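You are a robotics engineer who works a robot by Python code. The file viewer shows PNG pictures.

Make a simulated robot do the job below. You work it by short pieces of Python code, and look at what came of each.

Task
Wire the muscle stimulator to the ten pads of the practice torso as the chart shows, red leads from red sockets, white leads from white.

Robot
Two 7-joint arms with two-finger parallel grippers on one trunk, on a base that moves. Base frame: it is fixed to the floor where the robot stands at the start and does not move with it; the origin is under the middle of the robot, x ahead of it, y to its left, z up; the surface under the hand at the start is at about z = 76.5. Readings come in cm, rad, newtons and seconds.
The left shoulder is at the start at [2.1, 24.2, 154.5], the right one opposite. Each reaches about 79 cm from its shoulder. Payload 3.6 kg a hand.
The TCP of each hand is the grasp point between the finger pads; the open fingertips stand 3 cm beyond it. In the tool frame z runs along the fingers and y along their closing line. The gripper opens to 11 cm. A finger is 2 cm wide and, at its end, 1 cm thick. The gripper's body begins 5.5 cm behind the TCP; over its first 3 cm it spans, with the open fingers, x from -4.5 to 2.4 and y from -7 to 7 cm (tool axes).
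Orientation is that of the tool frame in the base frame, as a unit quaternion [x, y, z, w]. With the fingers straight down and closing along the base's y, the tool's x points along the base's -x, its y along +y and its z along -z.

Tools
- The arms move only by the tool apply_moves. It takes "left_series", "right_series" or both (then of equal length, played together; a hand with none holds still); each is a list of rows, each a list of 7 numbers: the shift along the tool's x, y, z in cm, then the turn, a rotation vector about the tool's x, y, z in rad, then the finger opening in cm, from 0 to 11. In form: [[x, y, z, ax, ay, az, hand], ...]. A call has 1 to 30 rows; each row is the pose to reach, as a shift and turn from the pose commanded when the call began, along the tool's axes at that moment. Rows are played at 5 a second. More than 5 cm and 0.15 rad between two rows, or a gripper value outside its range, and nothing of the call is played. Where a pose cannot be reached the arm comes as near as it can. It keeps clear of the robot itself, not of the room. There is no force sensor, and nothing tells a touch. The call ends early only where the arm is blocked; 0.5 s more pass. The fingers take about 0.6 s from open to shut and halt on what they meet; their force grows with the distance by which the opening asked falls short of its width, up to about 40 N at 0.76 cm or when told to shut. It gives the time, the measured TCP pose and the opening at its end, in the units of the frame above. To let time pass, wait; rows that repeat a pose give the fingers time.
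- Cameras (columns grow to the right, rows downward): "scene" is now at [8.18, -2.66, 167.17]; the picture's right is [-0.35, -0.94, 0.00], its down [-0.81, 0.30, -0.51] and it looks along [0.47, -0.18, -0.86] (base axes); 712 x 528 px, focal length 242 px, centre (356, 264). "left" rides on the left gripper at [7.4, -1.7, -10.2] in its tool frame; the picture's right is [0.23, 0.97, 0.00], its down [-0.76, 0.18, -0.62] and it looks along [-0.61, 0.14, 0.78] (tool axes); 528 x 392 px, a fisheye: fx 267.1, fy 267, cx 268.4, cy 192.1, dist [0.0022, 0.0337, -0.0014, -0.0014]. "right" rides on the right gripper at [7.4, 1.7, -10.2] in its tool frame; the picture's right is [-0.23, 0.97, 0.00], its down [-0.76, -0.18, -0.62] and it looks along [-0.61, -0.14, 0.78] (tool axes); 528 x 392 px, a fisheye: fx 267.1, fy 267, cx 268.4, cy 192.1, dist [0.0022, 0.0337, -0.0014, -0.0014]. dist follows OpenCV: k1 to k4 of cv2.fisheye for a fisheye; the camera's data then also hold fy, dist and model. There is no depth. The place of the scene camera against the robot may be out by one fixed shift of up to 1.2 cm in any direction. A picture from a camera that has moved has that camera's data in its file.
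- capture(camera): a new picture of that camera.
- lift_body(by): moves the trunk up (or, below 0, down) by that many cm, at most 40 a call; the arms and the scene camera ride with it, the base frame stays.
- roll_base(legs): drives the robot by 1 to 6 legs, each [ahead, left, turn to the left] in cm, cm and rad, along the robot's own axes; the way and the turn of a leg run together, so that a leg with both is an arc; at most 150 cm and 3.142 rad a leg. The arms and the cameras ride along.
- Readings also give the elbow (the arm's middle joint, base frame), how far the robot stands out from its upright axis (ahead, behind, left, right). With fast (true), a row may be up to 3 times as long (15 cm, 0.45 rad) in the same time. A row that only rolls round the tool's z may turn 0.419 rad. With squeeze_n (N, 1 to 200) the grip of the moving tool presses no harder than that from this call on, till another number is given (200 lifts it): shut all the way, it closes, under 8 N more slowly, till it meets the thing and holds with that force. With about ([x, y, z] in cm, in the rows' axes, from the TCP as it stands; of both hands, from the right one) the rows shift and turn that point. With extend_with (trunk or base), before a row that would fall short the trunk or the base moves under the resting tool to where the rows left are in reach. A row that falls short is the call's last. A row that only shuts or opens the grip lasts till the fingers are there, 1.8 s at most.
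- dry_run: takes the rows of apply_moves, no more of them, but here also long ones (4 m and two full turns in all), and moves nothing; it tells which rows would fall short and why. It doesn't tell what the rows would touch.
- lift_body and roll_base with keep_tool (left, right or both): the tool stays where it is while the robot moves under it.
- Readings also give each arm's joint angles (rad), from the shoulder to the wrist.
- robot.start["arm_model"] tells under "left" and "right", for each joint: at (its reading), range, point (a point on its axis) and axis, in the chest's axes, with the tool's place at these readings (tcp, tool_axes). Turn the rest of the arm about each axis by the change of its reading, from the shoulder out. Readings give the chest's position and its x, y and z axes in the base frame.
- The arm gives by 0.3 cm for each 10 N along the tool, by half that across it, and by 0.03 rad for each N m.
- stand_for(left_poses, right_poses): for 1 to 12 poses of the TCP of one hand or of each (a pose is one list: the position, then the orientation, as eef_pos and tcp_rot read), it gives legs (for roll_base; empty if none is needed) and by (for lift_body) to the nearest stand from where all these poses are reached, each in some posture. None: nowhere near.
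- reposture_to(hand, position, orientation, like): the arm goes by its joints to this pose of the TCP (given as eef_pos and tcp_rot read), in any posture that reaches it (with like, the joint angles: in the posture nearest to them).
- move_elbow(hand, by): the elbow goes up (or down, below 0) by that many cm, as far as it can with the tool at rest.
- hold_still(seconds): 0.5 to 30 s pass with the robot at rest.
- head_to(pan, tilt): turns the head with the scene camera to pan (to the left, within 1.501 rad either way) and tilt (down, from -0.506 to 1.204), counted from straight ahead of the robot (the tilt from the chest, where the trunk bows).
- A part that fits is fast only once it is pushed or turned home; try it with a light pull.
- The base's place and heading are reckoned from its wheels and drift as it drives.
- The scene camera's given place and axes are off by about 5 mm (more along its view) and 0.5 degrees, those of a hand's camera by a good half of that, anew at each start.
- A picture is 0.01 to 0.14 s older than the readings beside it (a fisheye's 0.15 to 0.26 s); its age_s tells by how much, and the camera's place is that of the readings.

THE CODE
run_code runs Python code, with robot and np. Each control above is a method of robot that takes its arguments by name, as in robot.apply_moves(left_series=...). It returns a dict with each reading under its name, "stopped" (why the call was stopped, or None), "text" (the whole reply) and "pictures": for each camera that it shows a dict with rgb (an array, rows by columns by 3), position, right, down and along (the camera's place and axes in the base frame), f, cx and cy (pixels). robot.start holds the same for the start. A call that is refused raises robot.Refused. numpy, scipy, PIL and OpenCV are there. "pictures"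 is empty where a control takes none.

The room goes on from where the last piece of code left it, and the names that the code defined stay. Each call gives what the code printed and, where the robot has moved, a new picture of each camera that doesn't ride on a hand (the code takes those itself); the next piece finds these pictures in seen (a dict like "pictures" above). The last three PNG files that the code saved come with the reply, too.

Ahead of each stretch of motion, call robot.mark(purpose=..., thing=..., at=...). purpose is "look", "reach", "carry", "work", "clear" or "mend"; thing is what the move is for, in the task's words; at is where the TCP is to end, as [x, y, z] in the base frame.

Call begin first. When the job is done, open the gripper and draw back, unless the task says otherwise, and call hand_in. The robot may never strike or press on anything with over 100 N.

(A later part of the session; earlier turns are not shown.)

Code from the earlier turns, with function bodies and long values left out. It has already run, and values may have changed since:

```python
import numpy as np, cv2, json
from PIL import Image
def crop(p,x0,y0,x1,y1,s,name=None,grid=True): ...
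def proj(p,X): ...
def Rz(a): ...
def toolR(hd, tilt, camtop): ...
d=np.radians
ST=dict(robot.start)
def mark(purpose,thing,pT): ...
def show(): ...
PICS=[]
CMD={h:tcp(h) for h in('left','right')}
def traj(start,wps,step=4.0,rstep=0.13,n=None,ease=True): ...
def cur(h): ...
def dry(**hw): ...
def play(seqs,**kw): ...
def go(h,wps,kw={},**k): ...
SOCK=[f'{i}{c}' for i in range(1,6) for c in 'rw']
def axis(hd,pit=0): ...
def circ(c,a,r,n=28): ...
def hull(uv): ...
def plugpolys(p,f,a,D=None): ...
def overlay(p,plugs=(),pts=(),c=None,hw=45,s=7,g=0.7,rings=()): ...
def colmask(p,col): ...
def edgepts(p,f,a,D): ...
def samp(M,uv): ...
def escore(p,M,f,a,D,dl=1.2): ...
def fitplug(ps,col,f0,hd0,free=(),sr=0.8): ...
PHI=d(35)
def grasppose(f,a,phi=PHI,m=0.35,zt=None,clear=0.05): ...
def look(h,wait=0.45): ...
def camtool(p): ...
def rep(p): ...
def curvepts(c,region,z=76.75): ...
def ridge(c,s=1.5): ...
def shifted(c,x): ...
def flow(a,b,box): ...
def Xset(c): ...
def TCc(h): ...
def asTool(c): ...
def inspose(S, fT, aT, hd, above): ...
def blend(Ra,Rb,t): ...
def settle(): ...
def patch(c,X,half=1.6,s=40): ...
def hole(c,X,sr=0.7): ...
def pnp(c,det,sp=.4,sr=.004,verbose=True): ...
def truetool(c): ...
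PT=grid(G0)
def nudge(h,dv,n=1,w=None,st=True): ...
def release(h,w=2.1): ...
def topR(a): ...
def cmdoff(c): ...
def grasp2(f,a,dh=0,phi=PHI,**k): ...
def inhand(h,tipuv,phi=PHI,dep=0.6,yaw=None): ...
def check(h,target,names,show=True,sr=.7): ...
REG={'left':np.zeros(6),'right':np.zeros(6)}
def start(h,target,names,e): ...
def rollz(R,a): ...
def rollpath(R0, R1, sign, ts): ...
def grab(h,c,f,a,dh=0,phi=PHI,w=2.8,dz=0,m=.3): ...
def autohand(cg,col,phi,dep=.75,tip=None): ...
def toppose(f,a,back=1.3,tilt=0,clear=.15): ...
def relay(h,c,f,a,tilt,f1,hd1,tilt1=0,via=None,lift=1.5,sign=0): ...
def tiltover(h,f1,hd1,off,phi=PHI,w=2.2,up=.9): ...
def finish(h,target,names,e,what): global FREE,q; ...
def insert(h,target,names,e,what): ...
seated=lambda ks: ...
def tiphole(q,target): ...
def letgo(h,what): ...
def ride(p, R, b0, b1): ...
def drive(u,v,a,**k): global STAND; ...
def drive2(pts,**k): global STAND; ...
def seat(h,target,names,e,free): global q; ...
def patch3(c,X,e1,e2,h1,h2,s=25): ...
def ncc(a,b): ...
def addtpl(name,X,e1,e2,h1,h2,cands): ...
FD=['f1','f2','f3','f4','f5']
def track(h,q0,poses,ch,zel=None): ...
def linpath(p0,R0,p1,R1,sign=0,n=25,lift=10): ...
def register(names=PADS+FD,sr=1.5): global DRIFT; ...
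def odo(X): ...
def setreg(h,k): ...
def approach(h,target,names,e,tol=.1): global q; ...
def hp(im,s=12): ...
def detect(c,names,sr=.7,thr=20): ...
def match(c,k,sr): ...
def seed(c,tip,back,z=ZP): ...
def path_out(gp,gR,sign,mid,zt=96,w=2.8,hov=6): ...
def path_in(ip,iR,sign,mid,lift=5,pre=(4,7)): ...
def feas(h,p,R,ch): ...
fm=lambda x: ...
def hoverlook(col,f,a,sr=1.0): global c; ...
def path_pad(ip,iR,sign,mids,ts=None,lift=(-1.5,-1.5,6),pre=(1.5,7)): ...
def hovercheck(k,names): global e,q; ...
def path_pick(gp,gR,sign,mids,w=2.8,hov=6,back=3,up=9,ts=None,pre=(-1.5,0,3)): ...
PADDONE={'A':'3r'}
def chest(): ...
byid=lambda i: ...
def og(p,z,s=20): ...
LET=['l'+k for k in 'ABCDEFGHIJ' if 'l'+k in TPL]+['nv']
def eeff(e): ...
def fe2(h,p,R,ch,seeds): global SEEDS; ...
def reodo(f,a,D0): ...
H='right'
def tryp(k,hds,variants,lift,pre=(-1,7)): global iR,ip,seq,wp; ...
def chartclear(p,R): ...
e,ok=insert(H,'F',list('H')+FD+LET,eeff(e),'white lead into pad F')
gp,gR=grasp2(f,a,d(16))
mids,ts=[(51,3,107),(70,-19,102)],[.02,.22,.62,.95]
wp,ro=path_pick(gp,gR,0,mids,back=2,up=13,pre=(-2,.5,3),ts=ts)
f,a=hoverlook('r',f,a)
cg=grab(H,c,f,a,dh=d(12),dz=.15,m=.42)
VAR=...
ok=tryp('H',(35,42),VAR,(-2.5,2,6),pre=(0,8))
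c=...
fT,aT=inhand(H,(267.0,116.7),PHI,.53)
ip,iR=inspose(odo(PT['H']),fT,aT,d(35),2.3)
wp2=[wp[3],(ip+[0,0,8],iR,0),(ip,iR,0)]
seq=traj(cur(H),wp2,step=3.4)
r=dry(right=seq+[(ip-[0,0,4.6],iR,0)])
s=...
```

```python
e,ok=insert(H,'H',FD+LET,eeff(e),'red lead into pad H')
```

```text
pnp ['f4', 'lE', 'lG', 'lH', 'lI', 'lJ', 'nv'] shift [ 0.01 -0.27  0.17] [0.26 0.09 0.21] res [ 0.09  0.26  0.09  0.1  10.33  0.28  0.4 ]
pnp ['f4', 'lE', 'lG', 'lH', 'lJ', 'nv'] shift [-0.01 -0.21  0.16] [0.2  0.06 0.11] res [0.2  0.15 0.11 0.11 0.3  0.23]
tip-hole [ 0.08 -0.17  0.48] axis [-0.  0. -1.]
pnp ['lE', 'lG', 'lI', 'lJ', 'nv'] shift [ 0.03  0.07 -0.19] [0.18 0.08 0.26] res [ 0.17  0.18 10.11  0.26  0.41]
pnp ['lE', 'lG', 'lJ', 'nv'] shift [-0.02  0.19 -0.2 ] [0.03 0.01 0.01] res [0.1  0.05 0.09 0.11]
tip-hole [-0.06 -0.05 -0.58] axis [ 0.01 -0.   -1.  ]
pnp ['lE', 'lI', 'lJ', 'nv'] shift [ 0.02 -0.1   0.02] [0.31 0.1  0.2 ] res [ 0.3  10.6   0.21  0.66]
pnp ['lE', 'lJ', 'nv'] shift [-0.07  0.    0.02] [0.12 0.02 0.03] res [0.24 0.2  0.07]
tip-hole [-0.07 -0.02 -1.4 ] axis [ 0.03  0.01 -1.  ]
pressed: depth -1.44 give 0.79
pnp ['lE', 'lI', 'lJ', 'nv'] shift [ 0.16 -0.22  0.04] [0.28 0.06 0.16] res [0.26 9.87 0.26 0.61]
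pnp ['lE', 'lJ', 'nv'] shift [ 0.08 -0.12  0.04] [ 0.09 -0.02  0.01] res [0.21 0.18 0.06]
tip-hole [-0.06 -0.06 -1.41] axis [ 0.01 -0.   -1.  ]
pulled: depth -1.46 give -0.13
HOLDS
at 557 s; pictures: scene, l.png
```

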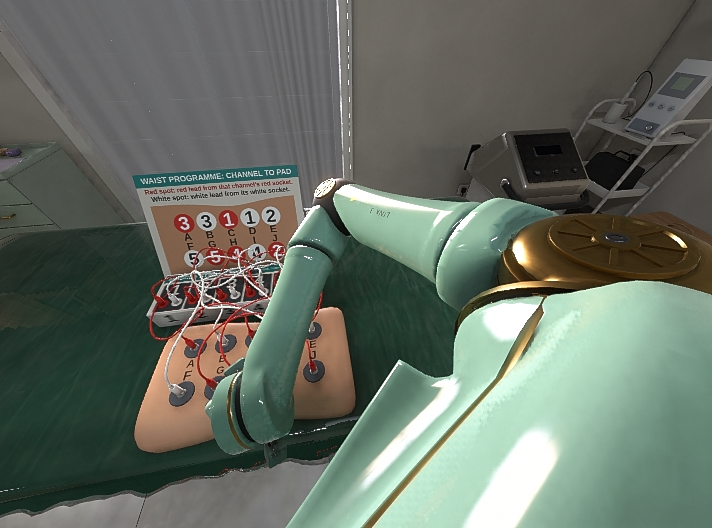

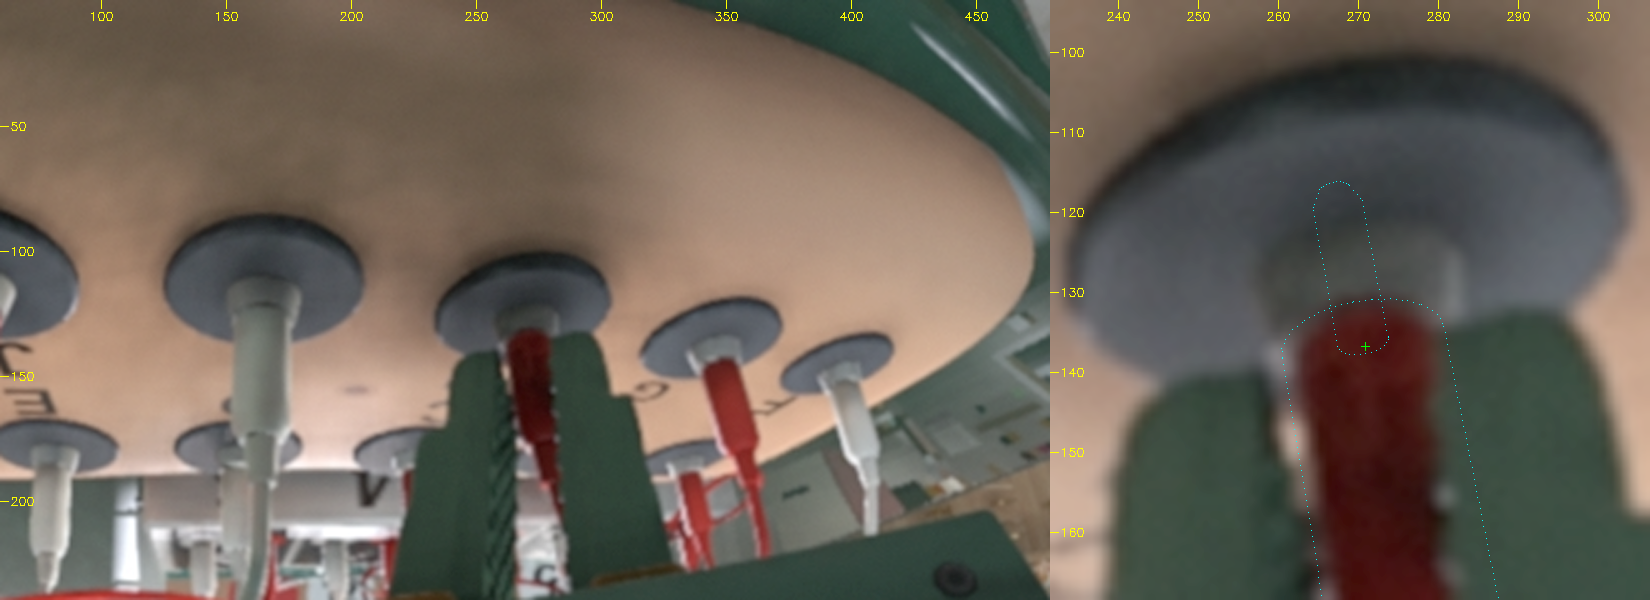

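```python
PADDONE['H']='4r'
p0,R0=CMD[H];hv=R0[:,2]*[1,1,0];hv/=np.linalg.norm(hv)
w1=[(p0-hv*1.9+[0,0,2.6],R0,2.0),(p0-hv*2.5+[0,0,10.5],R0,3.5)]
r=dry(right=traj(cur(H),w1));print(r[:200])
if 'every row' in r:
    letgo(H,'red lead in pad H');go(H,w1);settle()
    c=look(H,0);c=shifted(c,REG[H]);det=detect(c,FD+LET,sr=.7);V1=pnp(c,det)
    dd={k:np.linalg.norm(proj(V1,PT[k])[0]-v) for k,v in det.items()};V1=pnp(c,{k:v for k,v in det.items() if dd[k]<1.2})
    Image.fromarray(crop(V1,40,0,490,220,3.5)).save('l.png')
```

```text
right hand would fall short: row 3, 4, 5 (row 3: joint 7 at its end (1 is at the shoulder); short by 0.9 cm and 0.0 rad; another posture of the arm reaches the last pose; with extend_with the robot lo
at 557 s; pictures: scene
```

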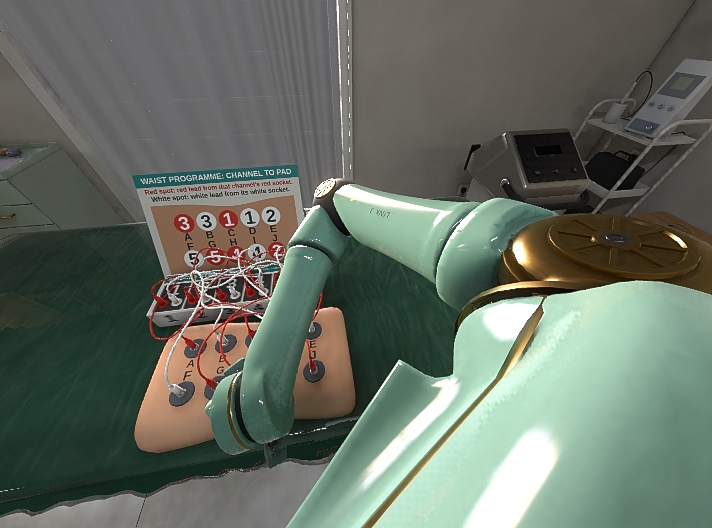

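```python
w1=[(p0-hv*1.6+[0,0,2.8],Rz(d(3))@R0,2.0),(p0-hv*1.6+[0,0,10.5],Rz(d(9))@R0,3.5)]
r=dry(right=traj(cur(H),w1));print(r[:200])
if 'every row' in r:
    letgo(H,'red lead in pad H');go(H,w1);settle()
    c=look(H,0);c=shifted(c,REG[H]);det=detect(c,FD+LET,sr=.7);V1=pnp(c,det)
    dd={k:np.linalg.norm(proj(V1,PT[k])[0]-v) for k,v in det.items()};V1=pnp(c,{k:v for k,v in det.items() if dd[k]<1.2})
    Image.fromarray(crop(V1,40,0,490,220,3.5)).save('l.png')
```

```text
every row is in reach
right at [40.19  2.99 97.39] err [-0.23 -0.15 -0.15] rot [ 0.06  0.03 -0.06] w 3.47 q [ 1.71  0.39 -1.82  2.49  1.54 -2.1   2.79] elb [ 58.56 -16.52 117.96]
pnp ['f3', 'f4', 'f5', 'lC', 'lD', 'lE', 'lF', 'lG', 'lH', 'lI', 'nv'] shift [ 0.1   0.06 -0.01] [0.23 0.11 0.15] res [0.06 0.13 0.31 0.06 0.08 0.35 0.19 0.1  0.11 0.44 0.14]
pnp ['f3', 'f4', 'f5', 'lC', 'lD', 'lE', 'lF', 'lG', 'lH', 'lI', 'nv'] shift [ 0.1   0.06 -0.01] [0.23 0.11 0.15] res [0.06 0.13 0.31 0.06 0.08 0.35 0.19 0.1  0.11 0.44 0.14]
at 561 s; pictures: scene, l.png
```

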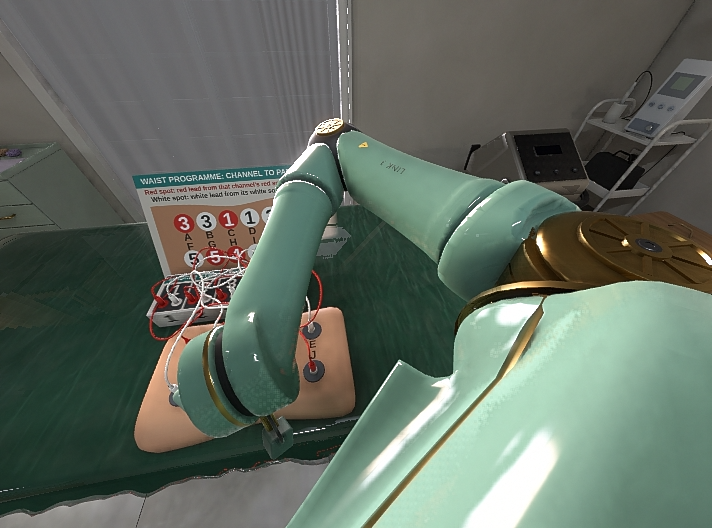

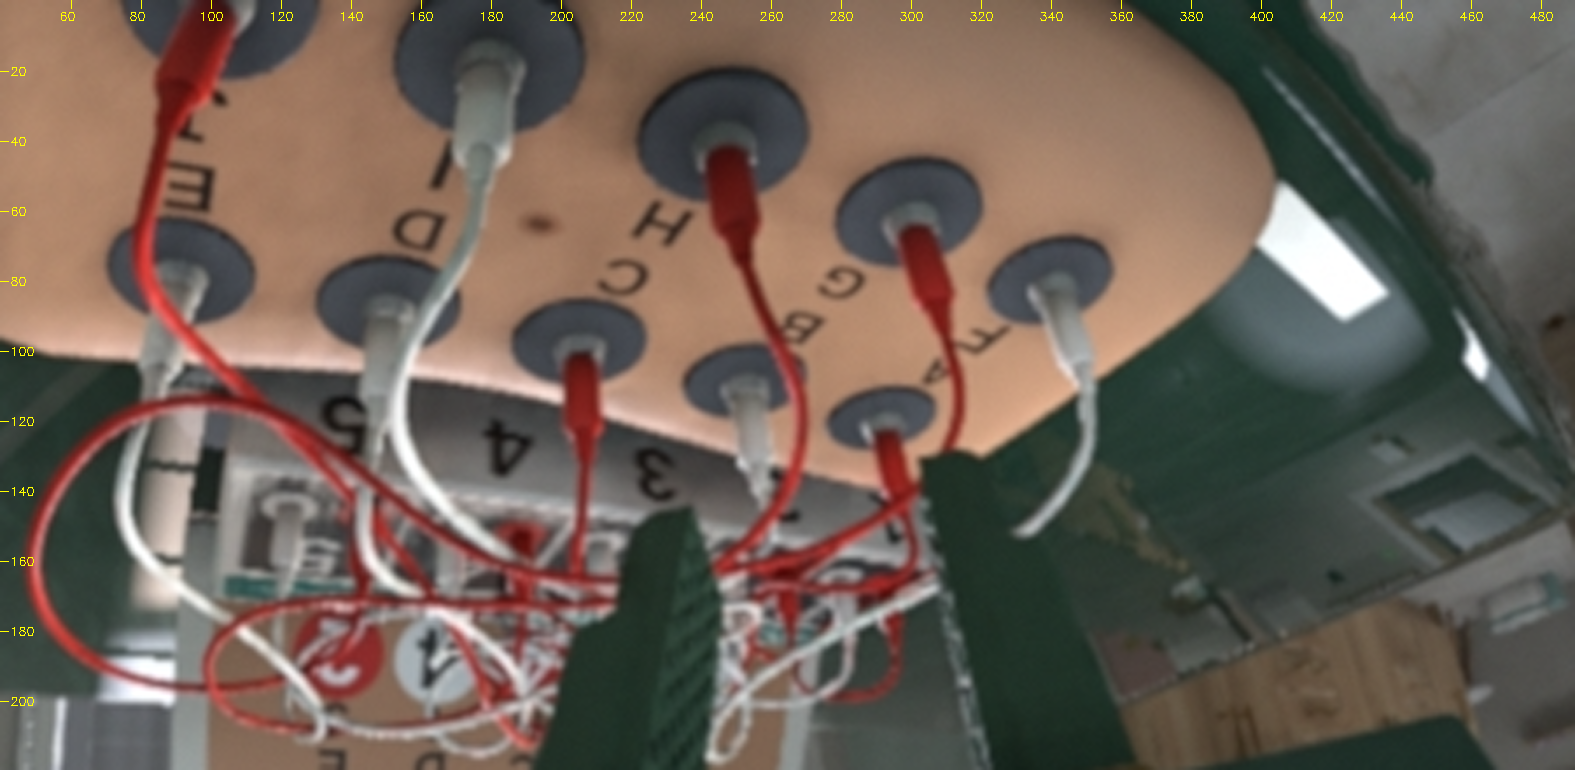

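```python
def tiles(cam,ks,hw=24,s=6):
    out=[]
    for k in ks:
        uv=proj(cam,PT[k]+[0,0,1.2])[0];im=overlay(cam,seated([k]),c=uv,hw=hw,s=s,g=.8)[:2*hw*s,:2*hw*s].copy();cv2.putText(im,k,(2*hw*s-50,2*hw*s-10),0,.9,(255,255,0),2);out.append(im)
    return out
T1=tiles(V1,'ABCDEFGHIJ');Image.fromarray(np.vstack([np.hstack(T1[:5]),np.hstack(T1[5:])])).save('l.png')
PL=list(PICS.values()) if isinstance(PICS,dict) else PICS
print([(p['id'],p['cam'],p['position'].round(0).tolist()) for p in PL[-26:]])
T2=tiles(V1,SOCK,hw=16,s=9);Image.fromarray(np.vstack([np.hstack(T2[:5]),np.hstack(T2[5:])])).save('r.png')
```

```text
[(209, 'right', [31.0, 6.0, 93.0]), (210, 'right', [31.0, 6.0, 92.0]), (211, 'right', [30.0, 6.0, 90.0]), (212, 'right', [31.0, 6.0, 91.0]), (213, 'right', [66.0, -22.0, 97.0]), (214, 'scene', [24.0, -12.0, 133.0]), (215, 'right', [65.0, -22.0, 91.0]), (216, 'right', [65.0, -21.0, 91.0]), (217, 'right', [31.0, 14.0, 95.0]), (218, 'scene', [24.0, -12.0, 133.0]), (219, 'right', [31.0, 14.0, 93.0]), (220, 'right', [30.0, 14.0, 92.0]), (221, 'right', [30.0, 14.0, 91.0]), (222, 'right', [30.0, 14.0, 91.0]), (223, 'right', [88.0, -31.0, 97.0]), (224, 'scene', [24.0, -12.0, 134.0]), (225, 'right', [88.0, -29.0, 91.0]), (226, 'scene', [24.0, -12.0, 133.0]), (227, 'right', [57.0, -9.0, 116.0]), (228, 'right', [31.0, -1.0, 95.0]), (229, 'scene', [24.0, -12.0, 133.0]), (230, 'right', [31.0, -2.0, 93.0]), (231, 'right', [31.0, -2.0, 92.0]), (232, 'right', [31.0, -2.0, 91.0]), (233, 'right', [31.0, -1.0, 91.0]), (234, 'right', [30.0, -4.0, 102.0])]
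at 561 s; pictures: l.png, r.png
```

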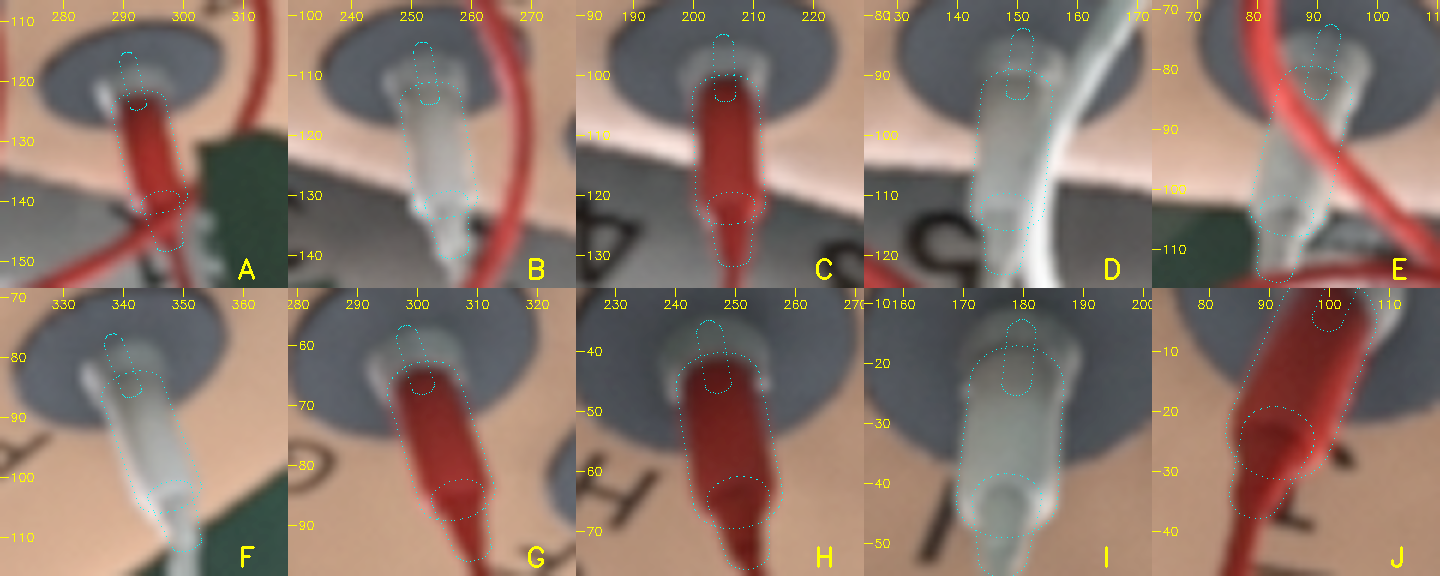

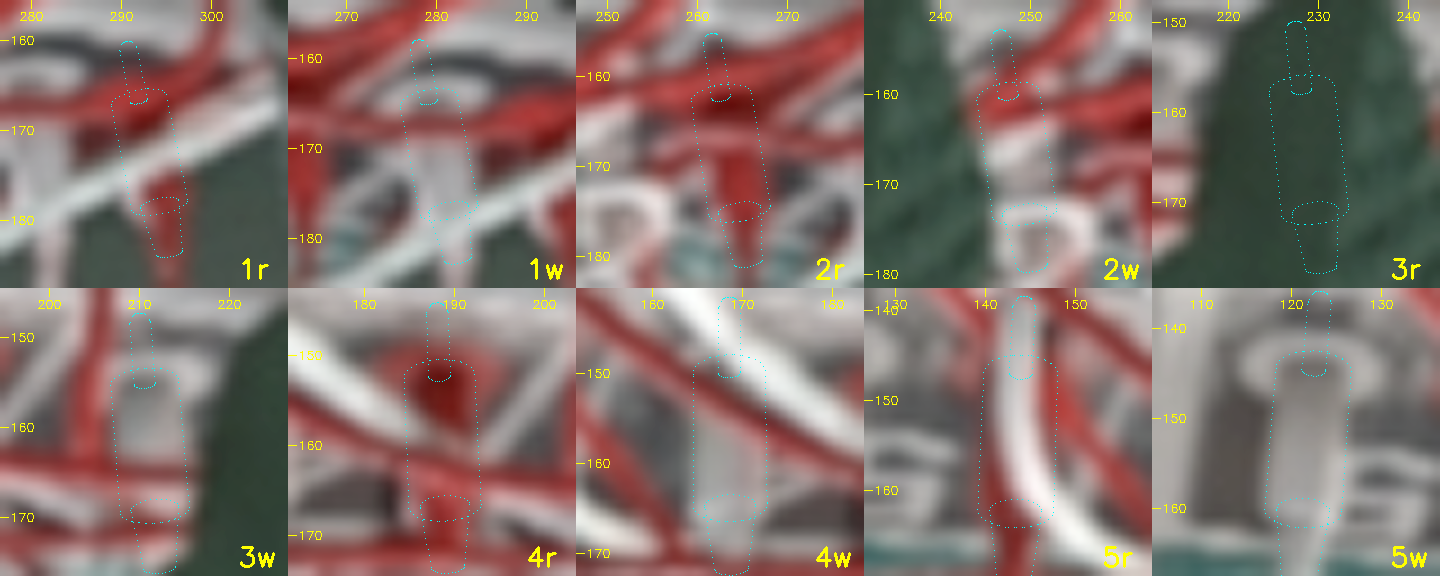

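```python
def regid(i):
    p=byid(i);c_=shifted(p,REG['right']) if p['cam']=='right' else shifted(p,REG['left'])
    det=detect(c_,FD+LET,sr=.8);q_=pnp(c_,det,verbose=False)
    dd={k:np.linalg.norm(proj(q_,PT[k])[0]-v) for k,v in det.items()};return pnp(c_,{k:v for k,v in det.items() if dd[k]<1.2})
print([(p['id'],p['cam'],p['position'].round(0).tolist()) for p in PL[-42:-26]])
rows_=[]
for i in (207,217,228):
    if byid(i)['cam']!='right':continue
    rows_.append(np.hstack(tiles(regid(i),SOCK,hw=16,s=5)))
Image.fromarray(np.vstack(rows_)).save('r.png')
s=look('scene',0)
c=look('left',0);Image.fromarray(cv2.resize(c['rgb'],None,fx=2,fy=2,interpolation=cv2.INTER_CUBIC)).save('l.png')
```

```text
[(193, 'left', [81.0, 55.0, 91.0]), (194, 'scene', [24.0, 25.0, 127.0]), (195, 'left', [54.0, 28.0, 113.0]), (196, 'left', [29.0, -4.0, 94.0]), (197, 'scene', [24.0, 25.0, 127.0]), (198, 'left', [30.0, -5.0, 92.0]), (199, 'left', [29.0, -4.0, 91.0]), (200, 'left', [29.0, -5.0, 90.0]), (201, 'left', [29.0, -5.0, 91.0]), (202, 'left', [44.0, 30.0, 109.0]), (203, 'scene', [24.0, 25.0, 127.0]), (204, 'scene', [24.0, -12.0, 134.0]), (205, 'right', [47.0, -35.0, 97.0]), (206, 'right', [47.0, -36.0, 91.0]), (207, 'right', [31.0, 6.0, 95.0]), (208, 'scene', [24.0, -12.0, 134.0])]
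pnp ['f5', 'lA', 'lB', 'lC', 'lD', 'lE', 'lF', 'lG', 'lH', 'lI', 'nv'] shift [-0.06 -0.2   0.03] [0.17 0.25 0.16] res [0.24 0.24 0.09 0.04 0.03 0.08 0.09 0.05 0.04 0.09 0.05]
pnp ['f4', 'f5', 'lA', 'lC', 'lD', 'lF', 'lH', 'lI', 'nv'] shift [-0.5  -0.32  0.11] [0.19 0.19 0.11] res [0.22 0.08 0.11 0.03 0.09 0.02 0.03 0.31 0.17]
pnp ['f4', 'lC', 'lD', 'lE', 'lF', 'lG', 'lH', 'lJ', 'nv'] shift [ 0.16 -0.12 -0.05] [0.06 0.21 0.14] res [0.26 0.08 0.08 0.05 0.07 0.05 0.03 0.08 0.08]
at 561 s; pictures: r.png, l.png
```

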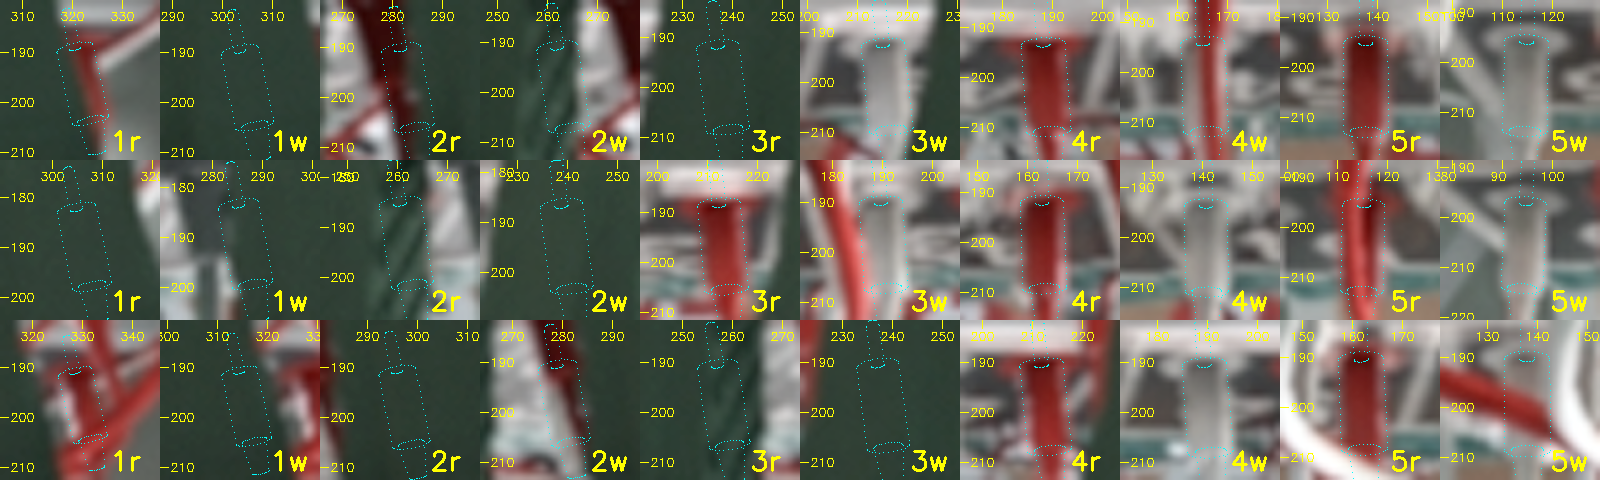

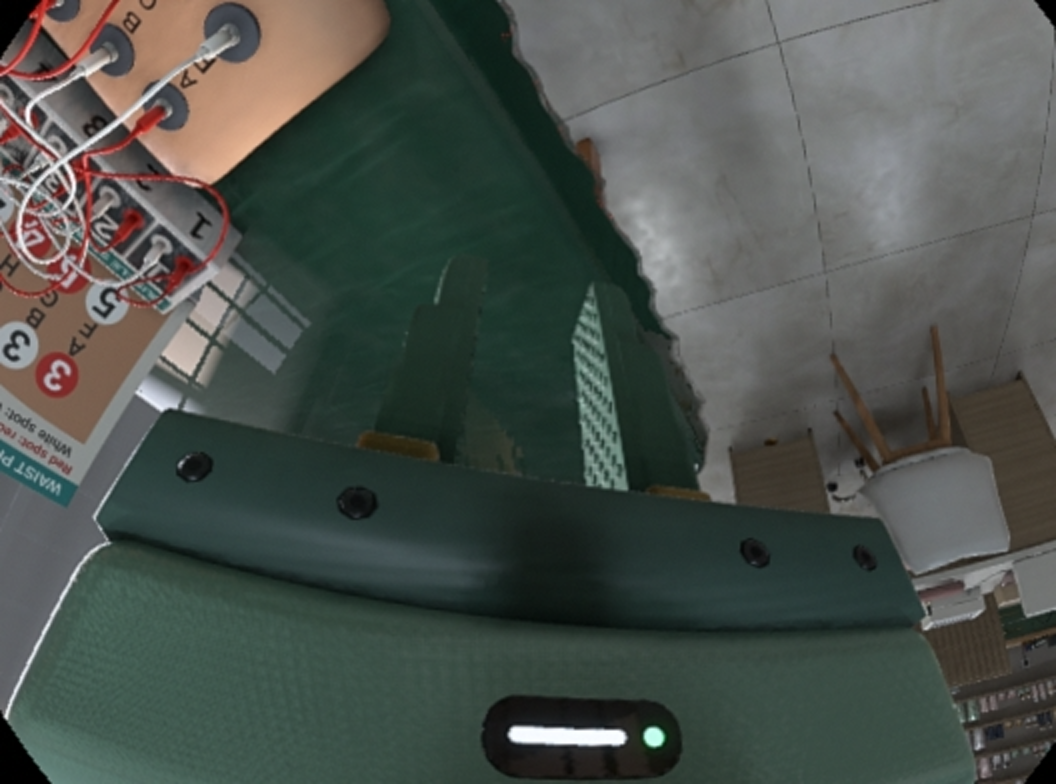

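```python
rows_=[]
for i in (196,201,202):
    rows_.append(np.hstack(tiles(regid(i),SOCK[:5],hw=16,s=9)))
Image.fromarray(np.vstack(rows_)).save('r.png')
```

```text
pnp ['f4', 'lB', 'lC', 'lD', 'lE', 'lG', 'lH', 'lI', 'lJ', 'nv'] shift [-0.06  0.1  -0.02] [-0.02 -0.24  0.28] res [0.27 0.01 0.08 0.04 0.17 0.1  0.09 0.39 0.06 0.24]
pnp ['lB', 'lC', 'lG', 'lH', 'nv'] shift [-0.07  0.02  0.14] [-0.19 -0.12  0.05] res [0.05 0.46 0.29 0.28 0.47]
pnp ['f1', 'f2', 'f3', 'f4', 'lA', 'lB', 'lC', 'lD', 'lE', 'lG', 'lH', 'lI', 'lJ', 'nv'] shift [-0.71  0.52  0.06] [ 0.09 -0.12  0.15] res [0.25 0.16 0.15 0.15 0.06 0.18 0.07 0.03 0.06 0.06 0.07 0.01 0.05 0.04]
at 561 s; pictures: r.png
```

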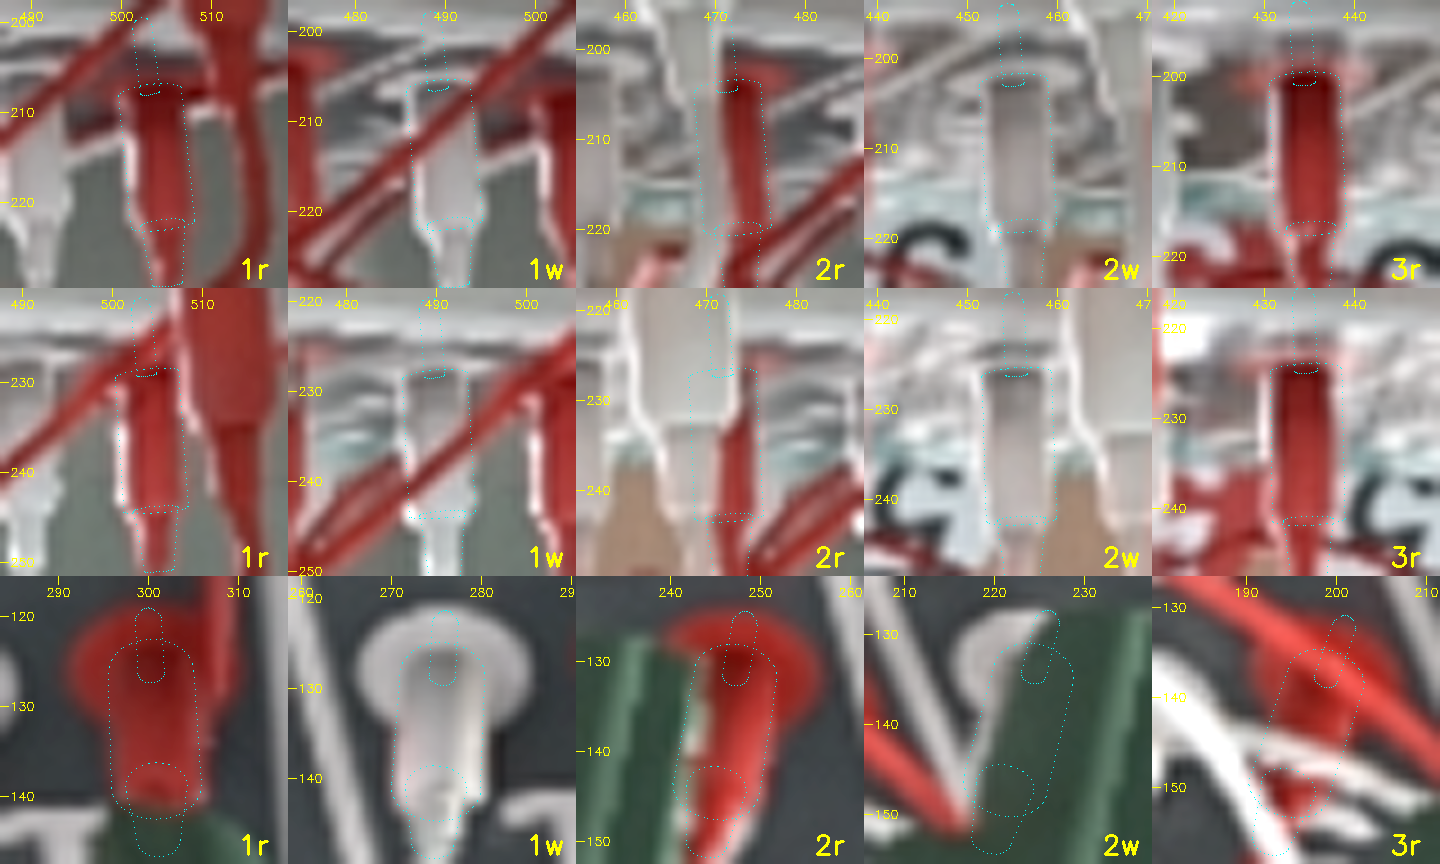

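```python
p0,R0=CMD[H]
for pk,Rp in[((44,-44,104),toolR(d(30),d(5),False)),((52,-36,106),toolR(d(50),d(5),False))]:
    pk=np.array(pk,float)
    wp=[(np.array([46,-2,105.]),blend(R0,Rp,.25),5),(np.array([52,-20,107.]),blend(R0,Rp,.7),7),(pk,Rp,8)]
    seq=traj(cur(H),wp);r=dry(right=seq);print(r[:200])
    if 'every row' in r:break
if 'every row' in r:
    mark('clear','wired torso',pk)
    pl,Rl=CMD['left'];play({'right':seq,'left':[(pl,Rl,min(8,2.8+.6*(i+1))) for i in range(len(seq))]});settle();show()
    s=look('scene',0);Image.fromarray(crop(s,120,160,380,460,4.5)).save('s.png')
    print(np.round([proj(s,odo(np.array(X)))[0] for X in[(78+.53*27.5,35.5,104),(78+.53*27.5,-6.5,104)]],1))
```

```text
right hand would fall short: row 2, 3, 4, 5, 6, 7, 8, 9, 10, 11, 12, 13, 14, 15, 16 (row 2: joint 4 at its end (1 is at the shoulder); short by 3.3 cm and 0.035 rad; the last pose is in reach with the
right hand would fall short: row 2, 3, 4, 5, 6, 7, 8, 9, 10, 11, 12, 13 (row 2: joint 4 at its end (1 is at the shoulder); short by 4.1 cm and 0.035 rad; the last pose is in reach with the trunk moved
at 561 s; pictures: scene
```

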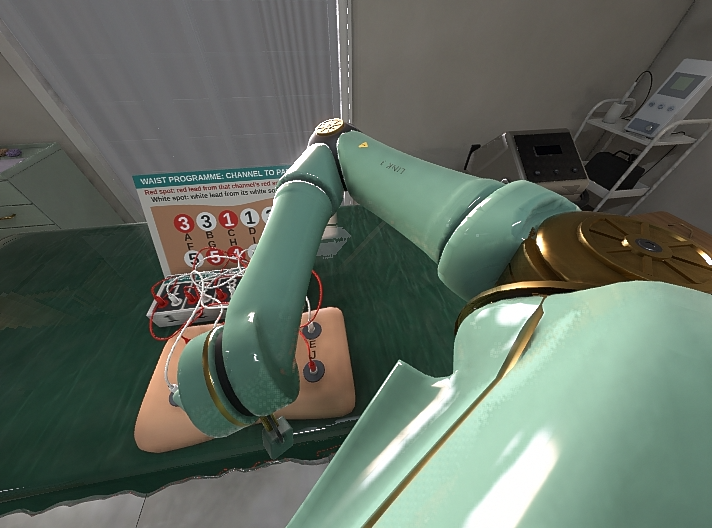

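```python
pk=np.array((56,-34,108.));Rp=toolR(d(45),d(0),False)
wp=[(np.array([45,3,105.]),blend(R0,Rp,.3),5),(np.array([55,-13,109.]),blend(R0,Rp,.8),7),(pk,Rp,8)]
seq=traj(cur(H),wp);r=dry(right=seq);print(r[:200])
if 'every row' in r:
    mark('clear','wired torso',pk)
    pl,Rl=CMD['left'];play({'right':seq,'left':[(pl,Rl,min(8,2.8+.6*(i+1))) for i in range(len(seq))]});settle();show()
    s=look('scene',0);Image.fromarray(crop(s,120,160,380,460,4.5)).save('s.png')
```

```text
every row is in reach
t 564.4 base [  8.83 -15.03   0.71] chest [ 12.7  -11.72 119.17] bow 8.3 out [45.9, 31.1, 55.2, 60.4]
left [ 26.37  30.51 108.12] w 8.04 q [ 2.03  1.   -1.66  2.23  2.17 -1.88  1.93] elbow [ -3.22  38.91 124.87]
right [ 56.01 -34.36 108.08] w 7.98 q [ 1.82  1.98 -1.31  2.38  2.67 -2.34  1.2 ] elbow [ 41.75 -57.94 118.4 ]
at 564 s; pictures: scene, s.png
```

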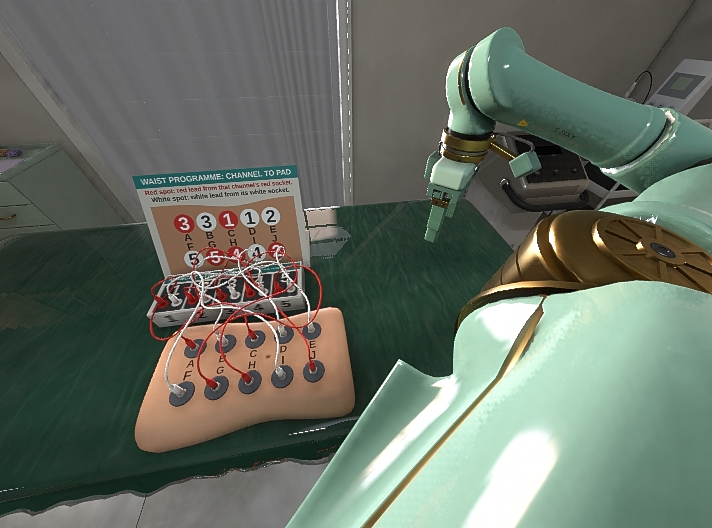

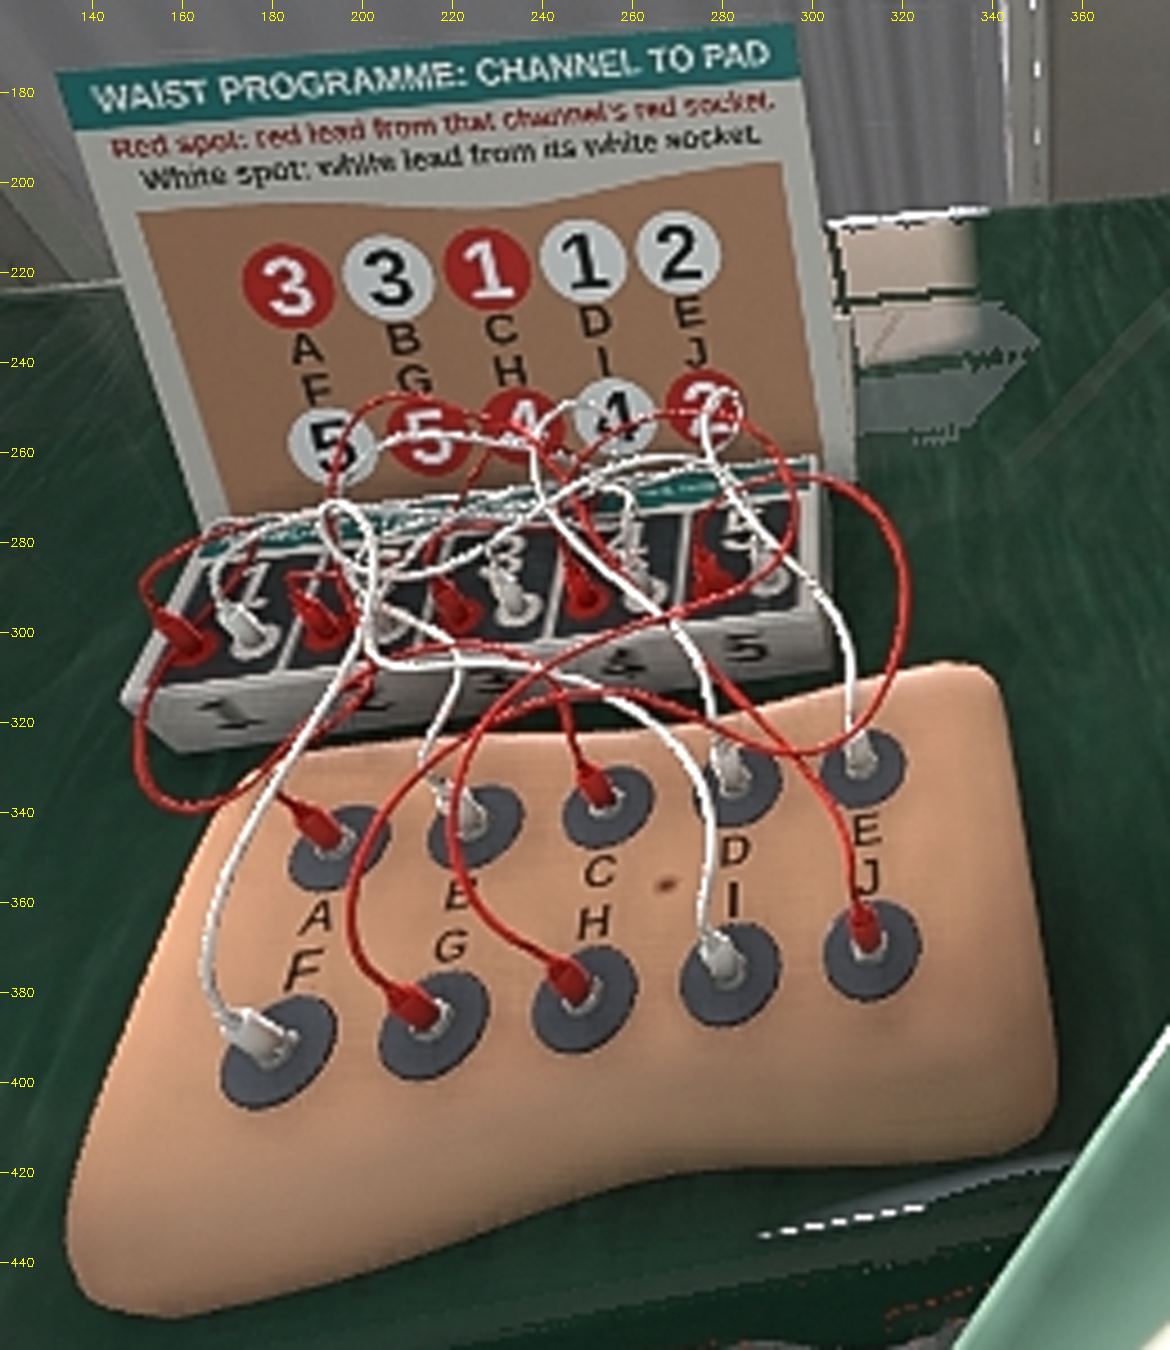

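Request:
hand_in()

```text
Handed in.
```

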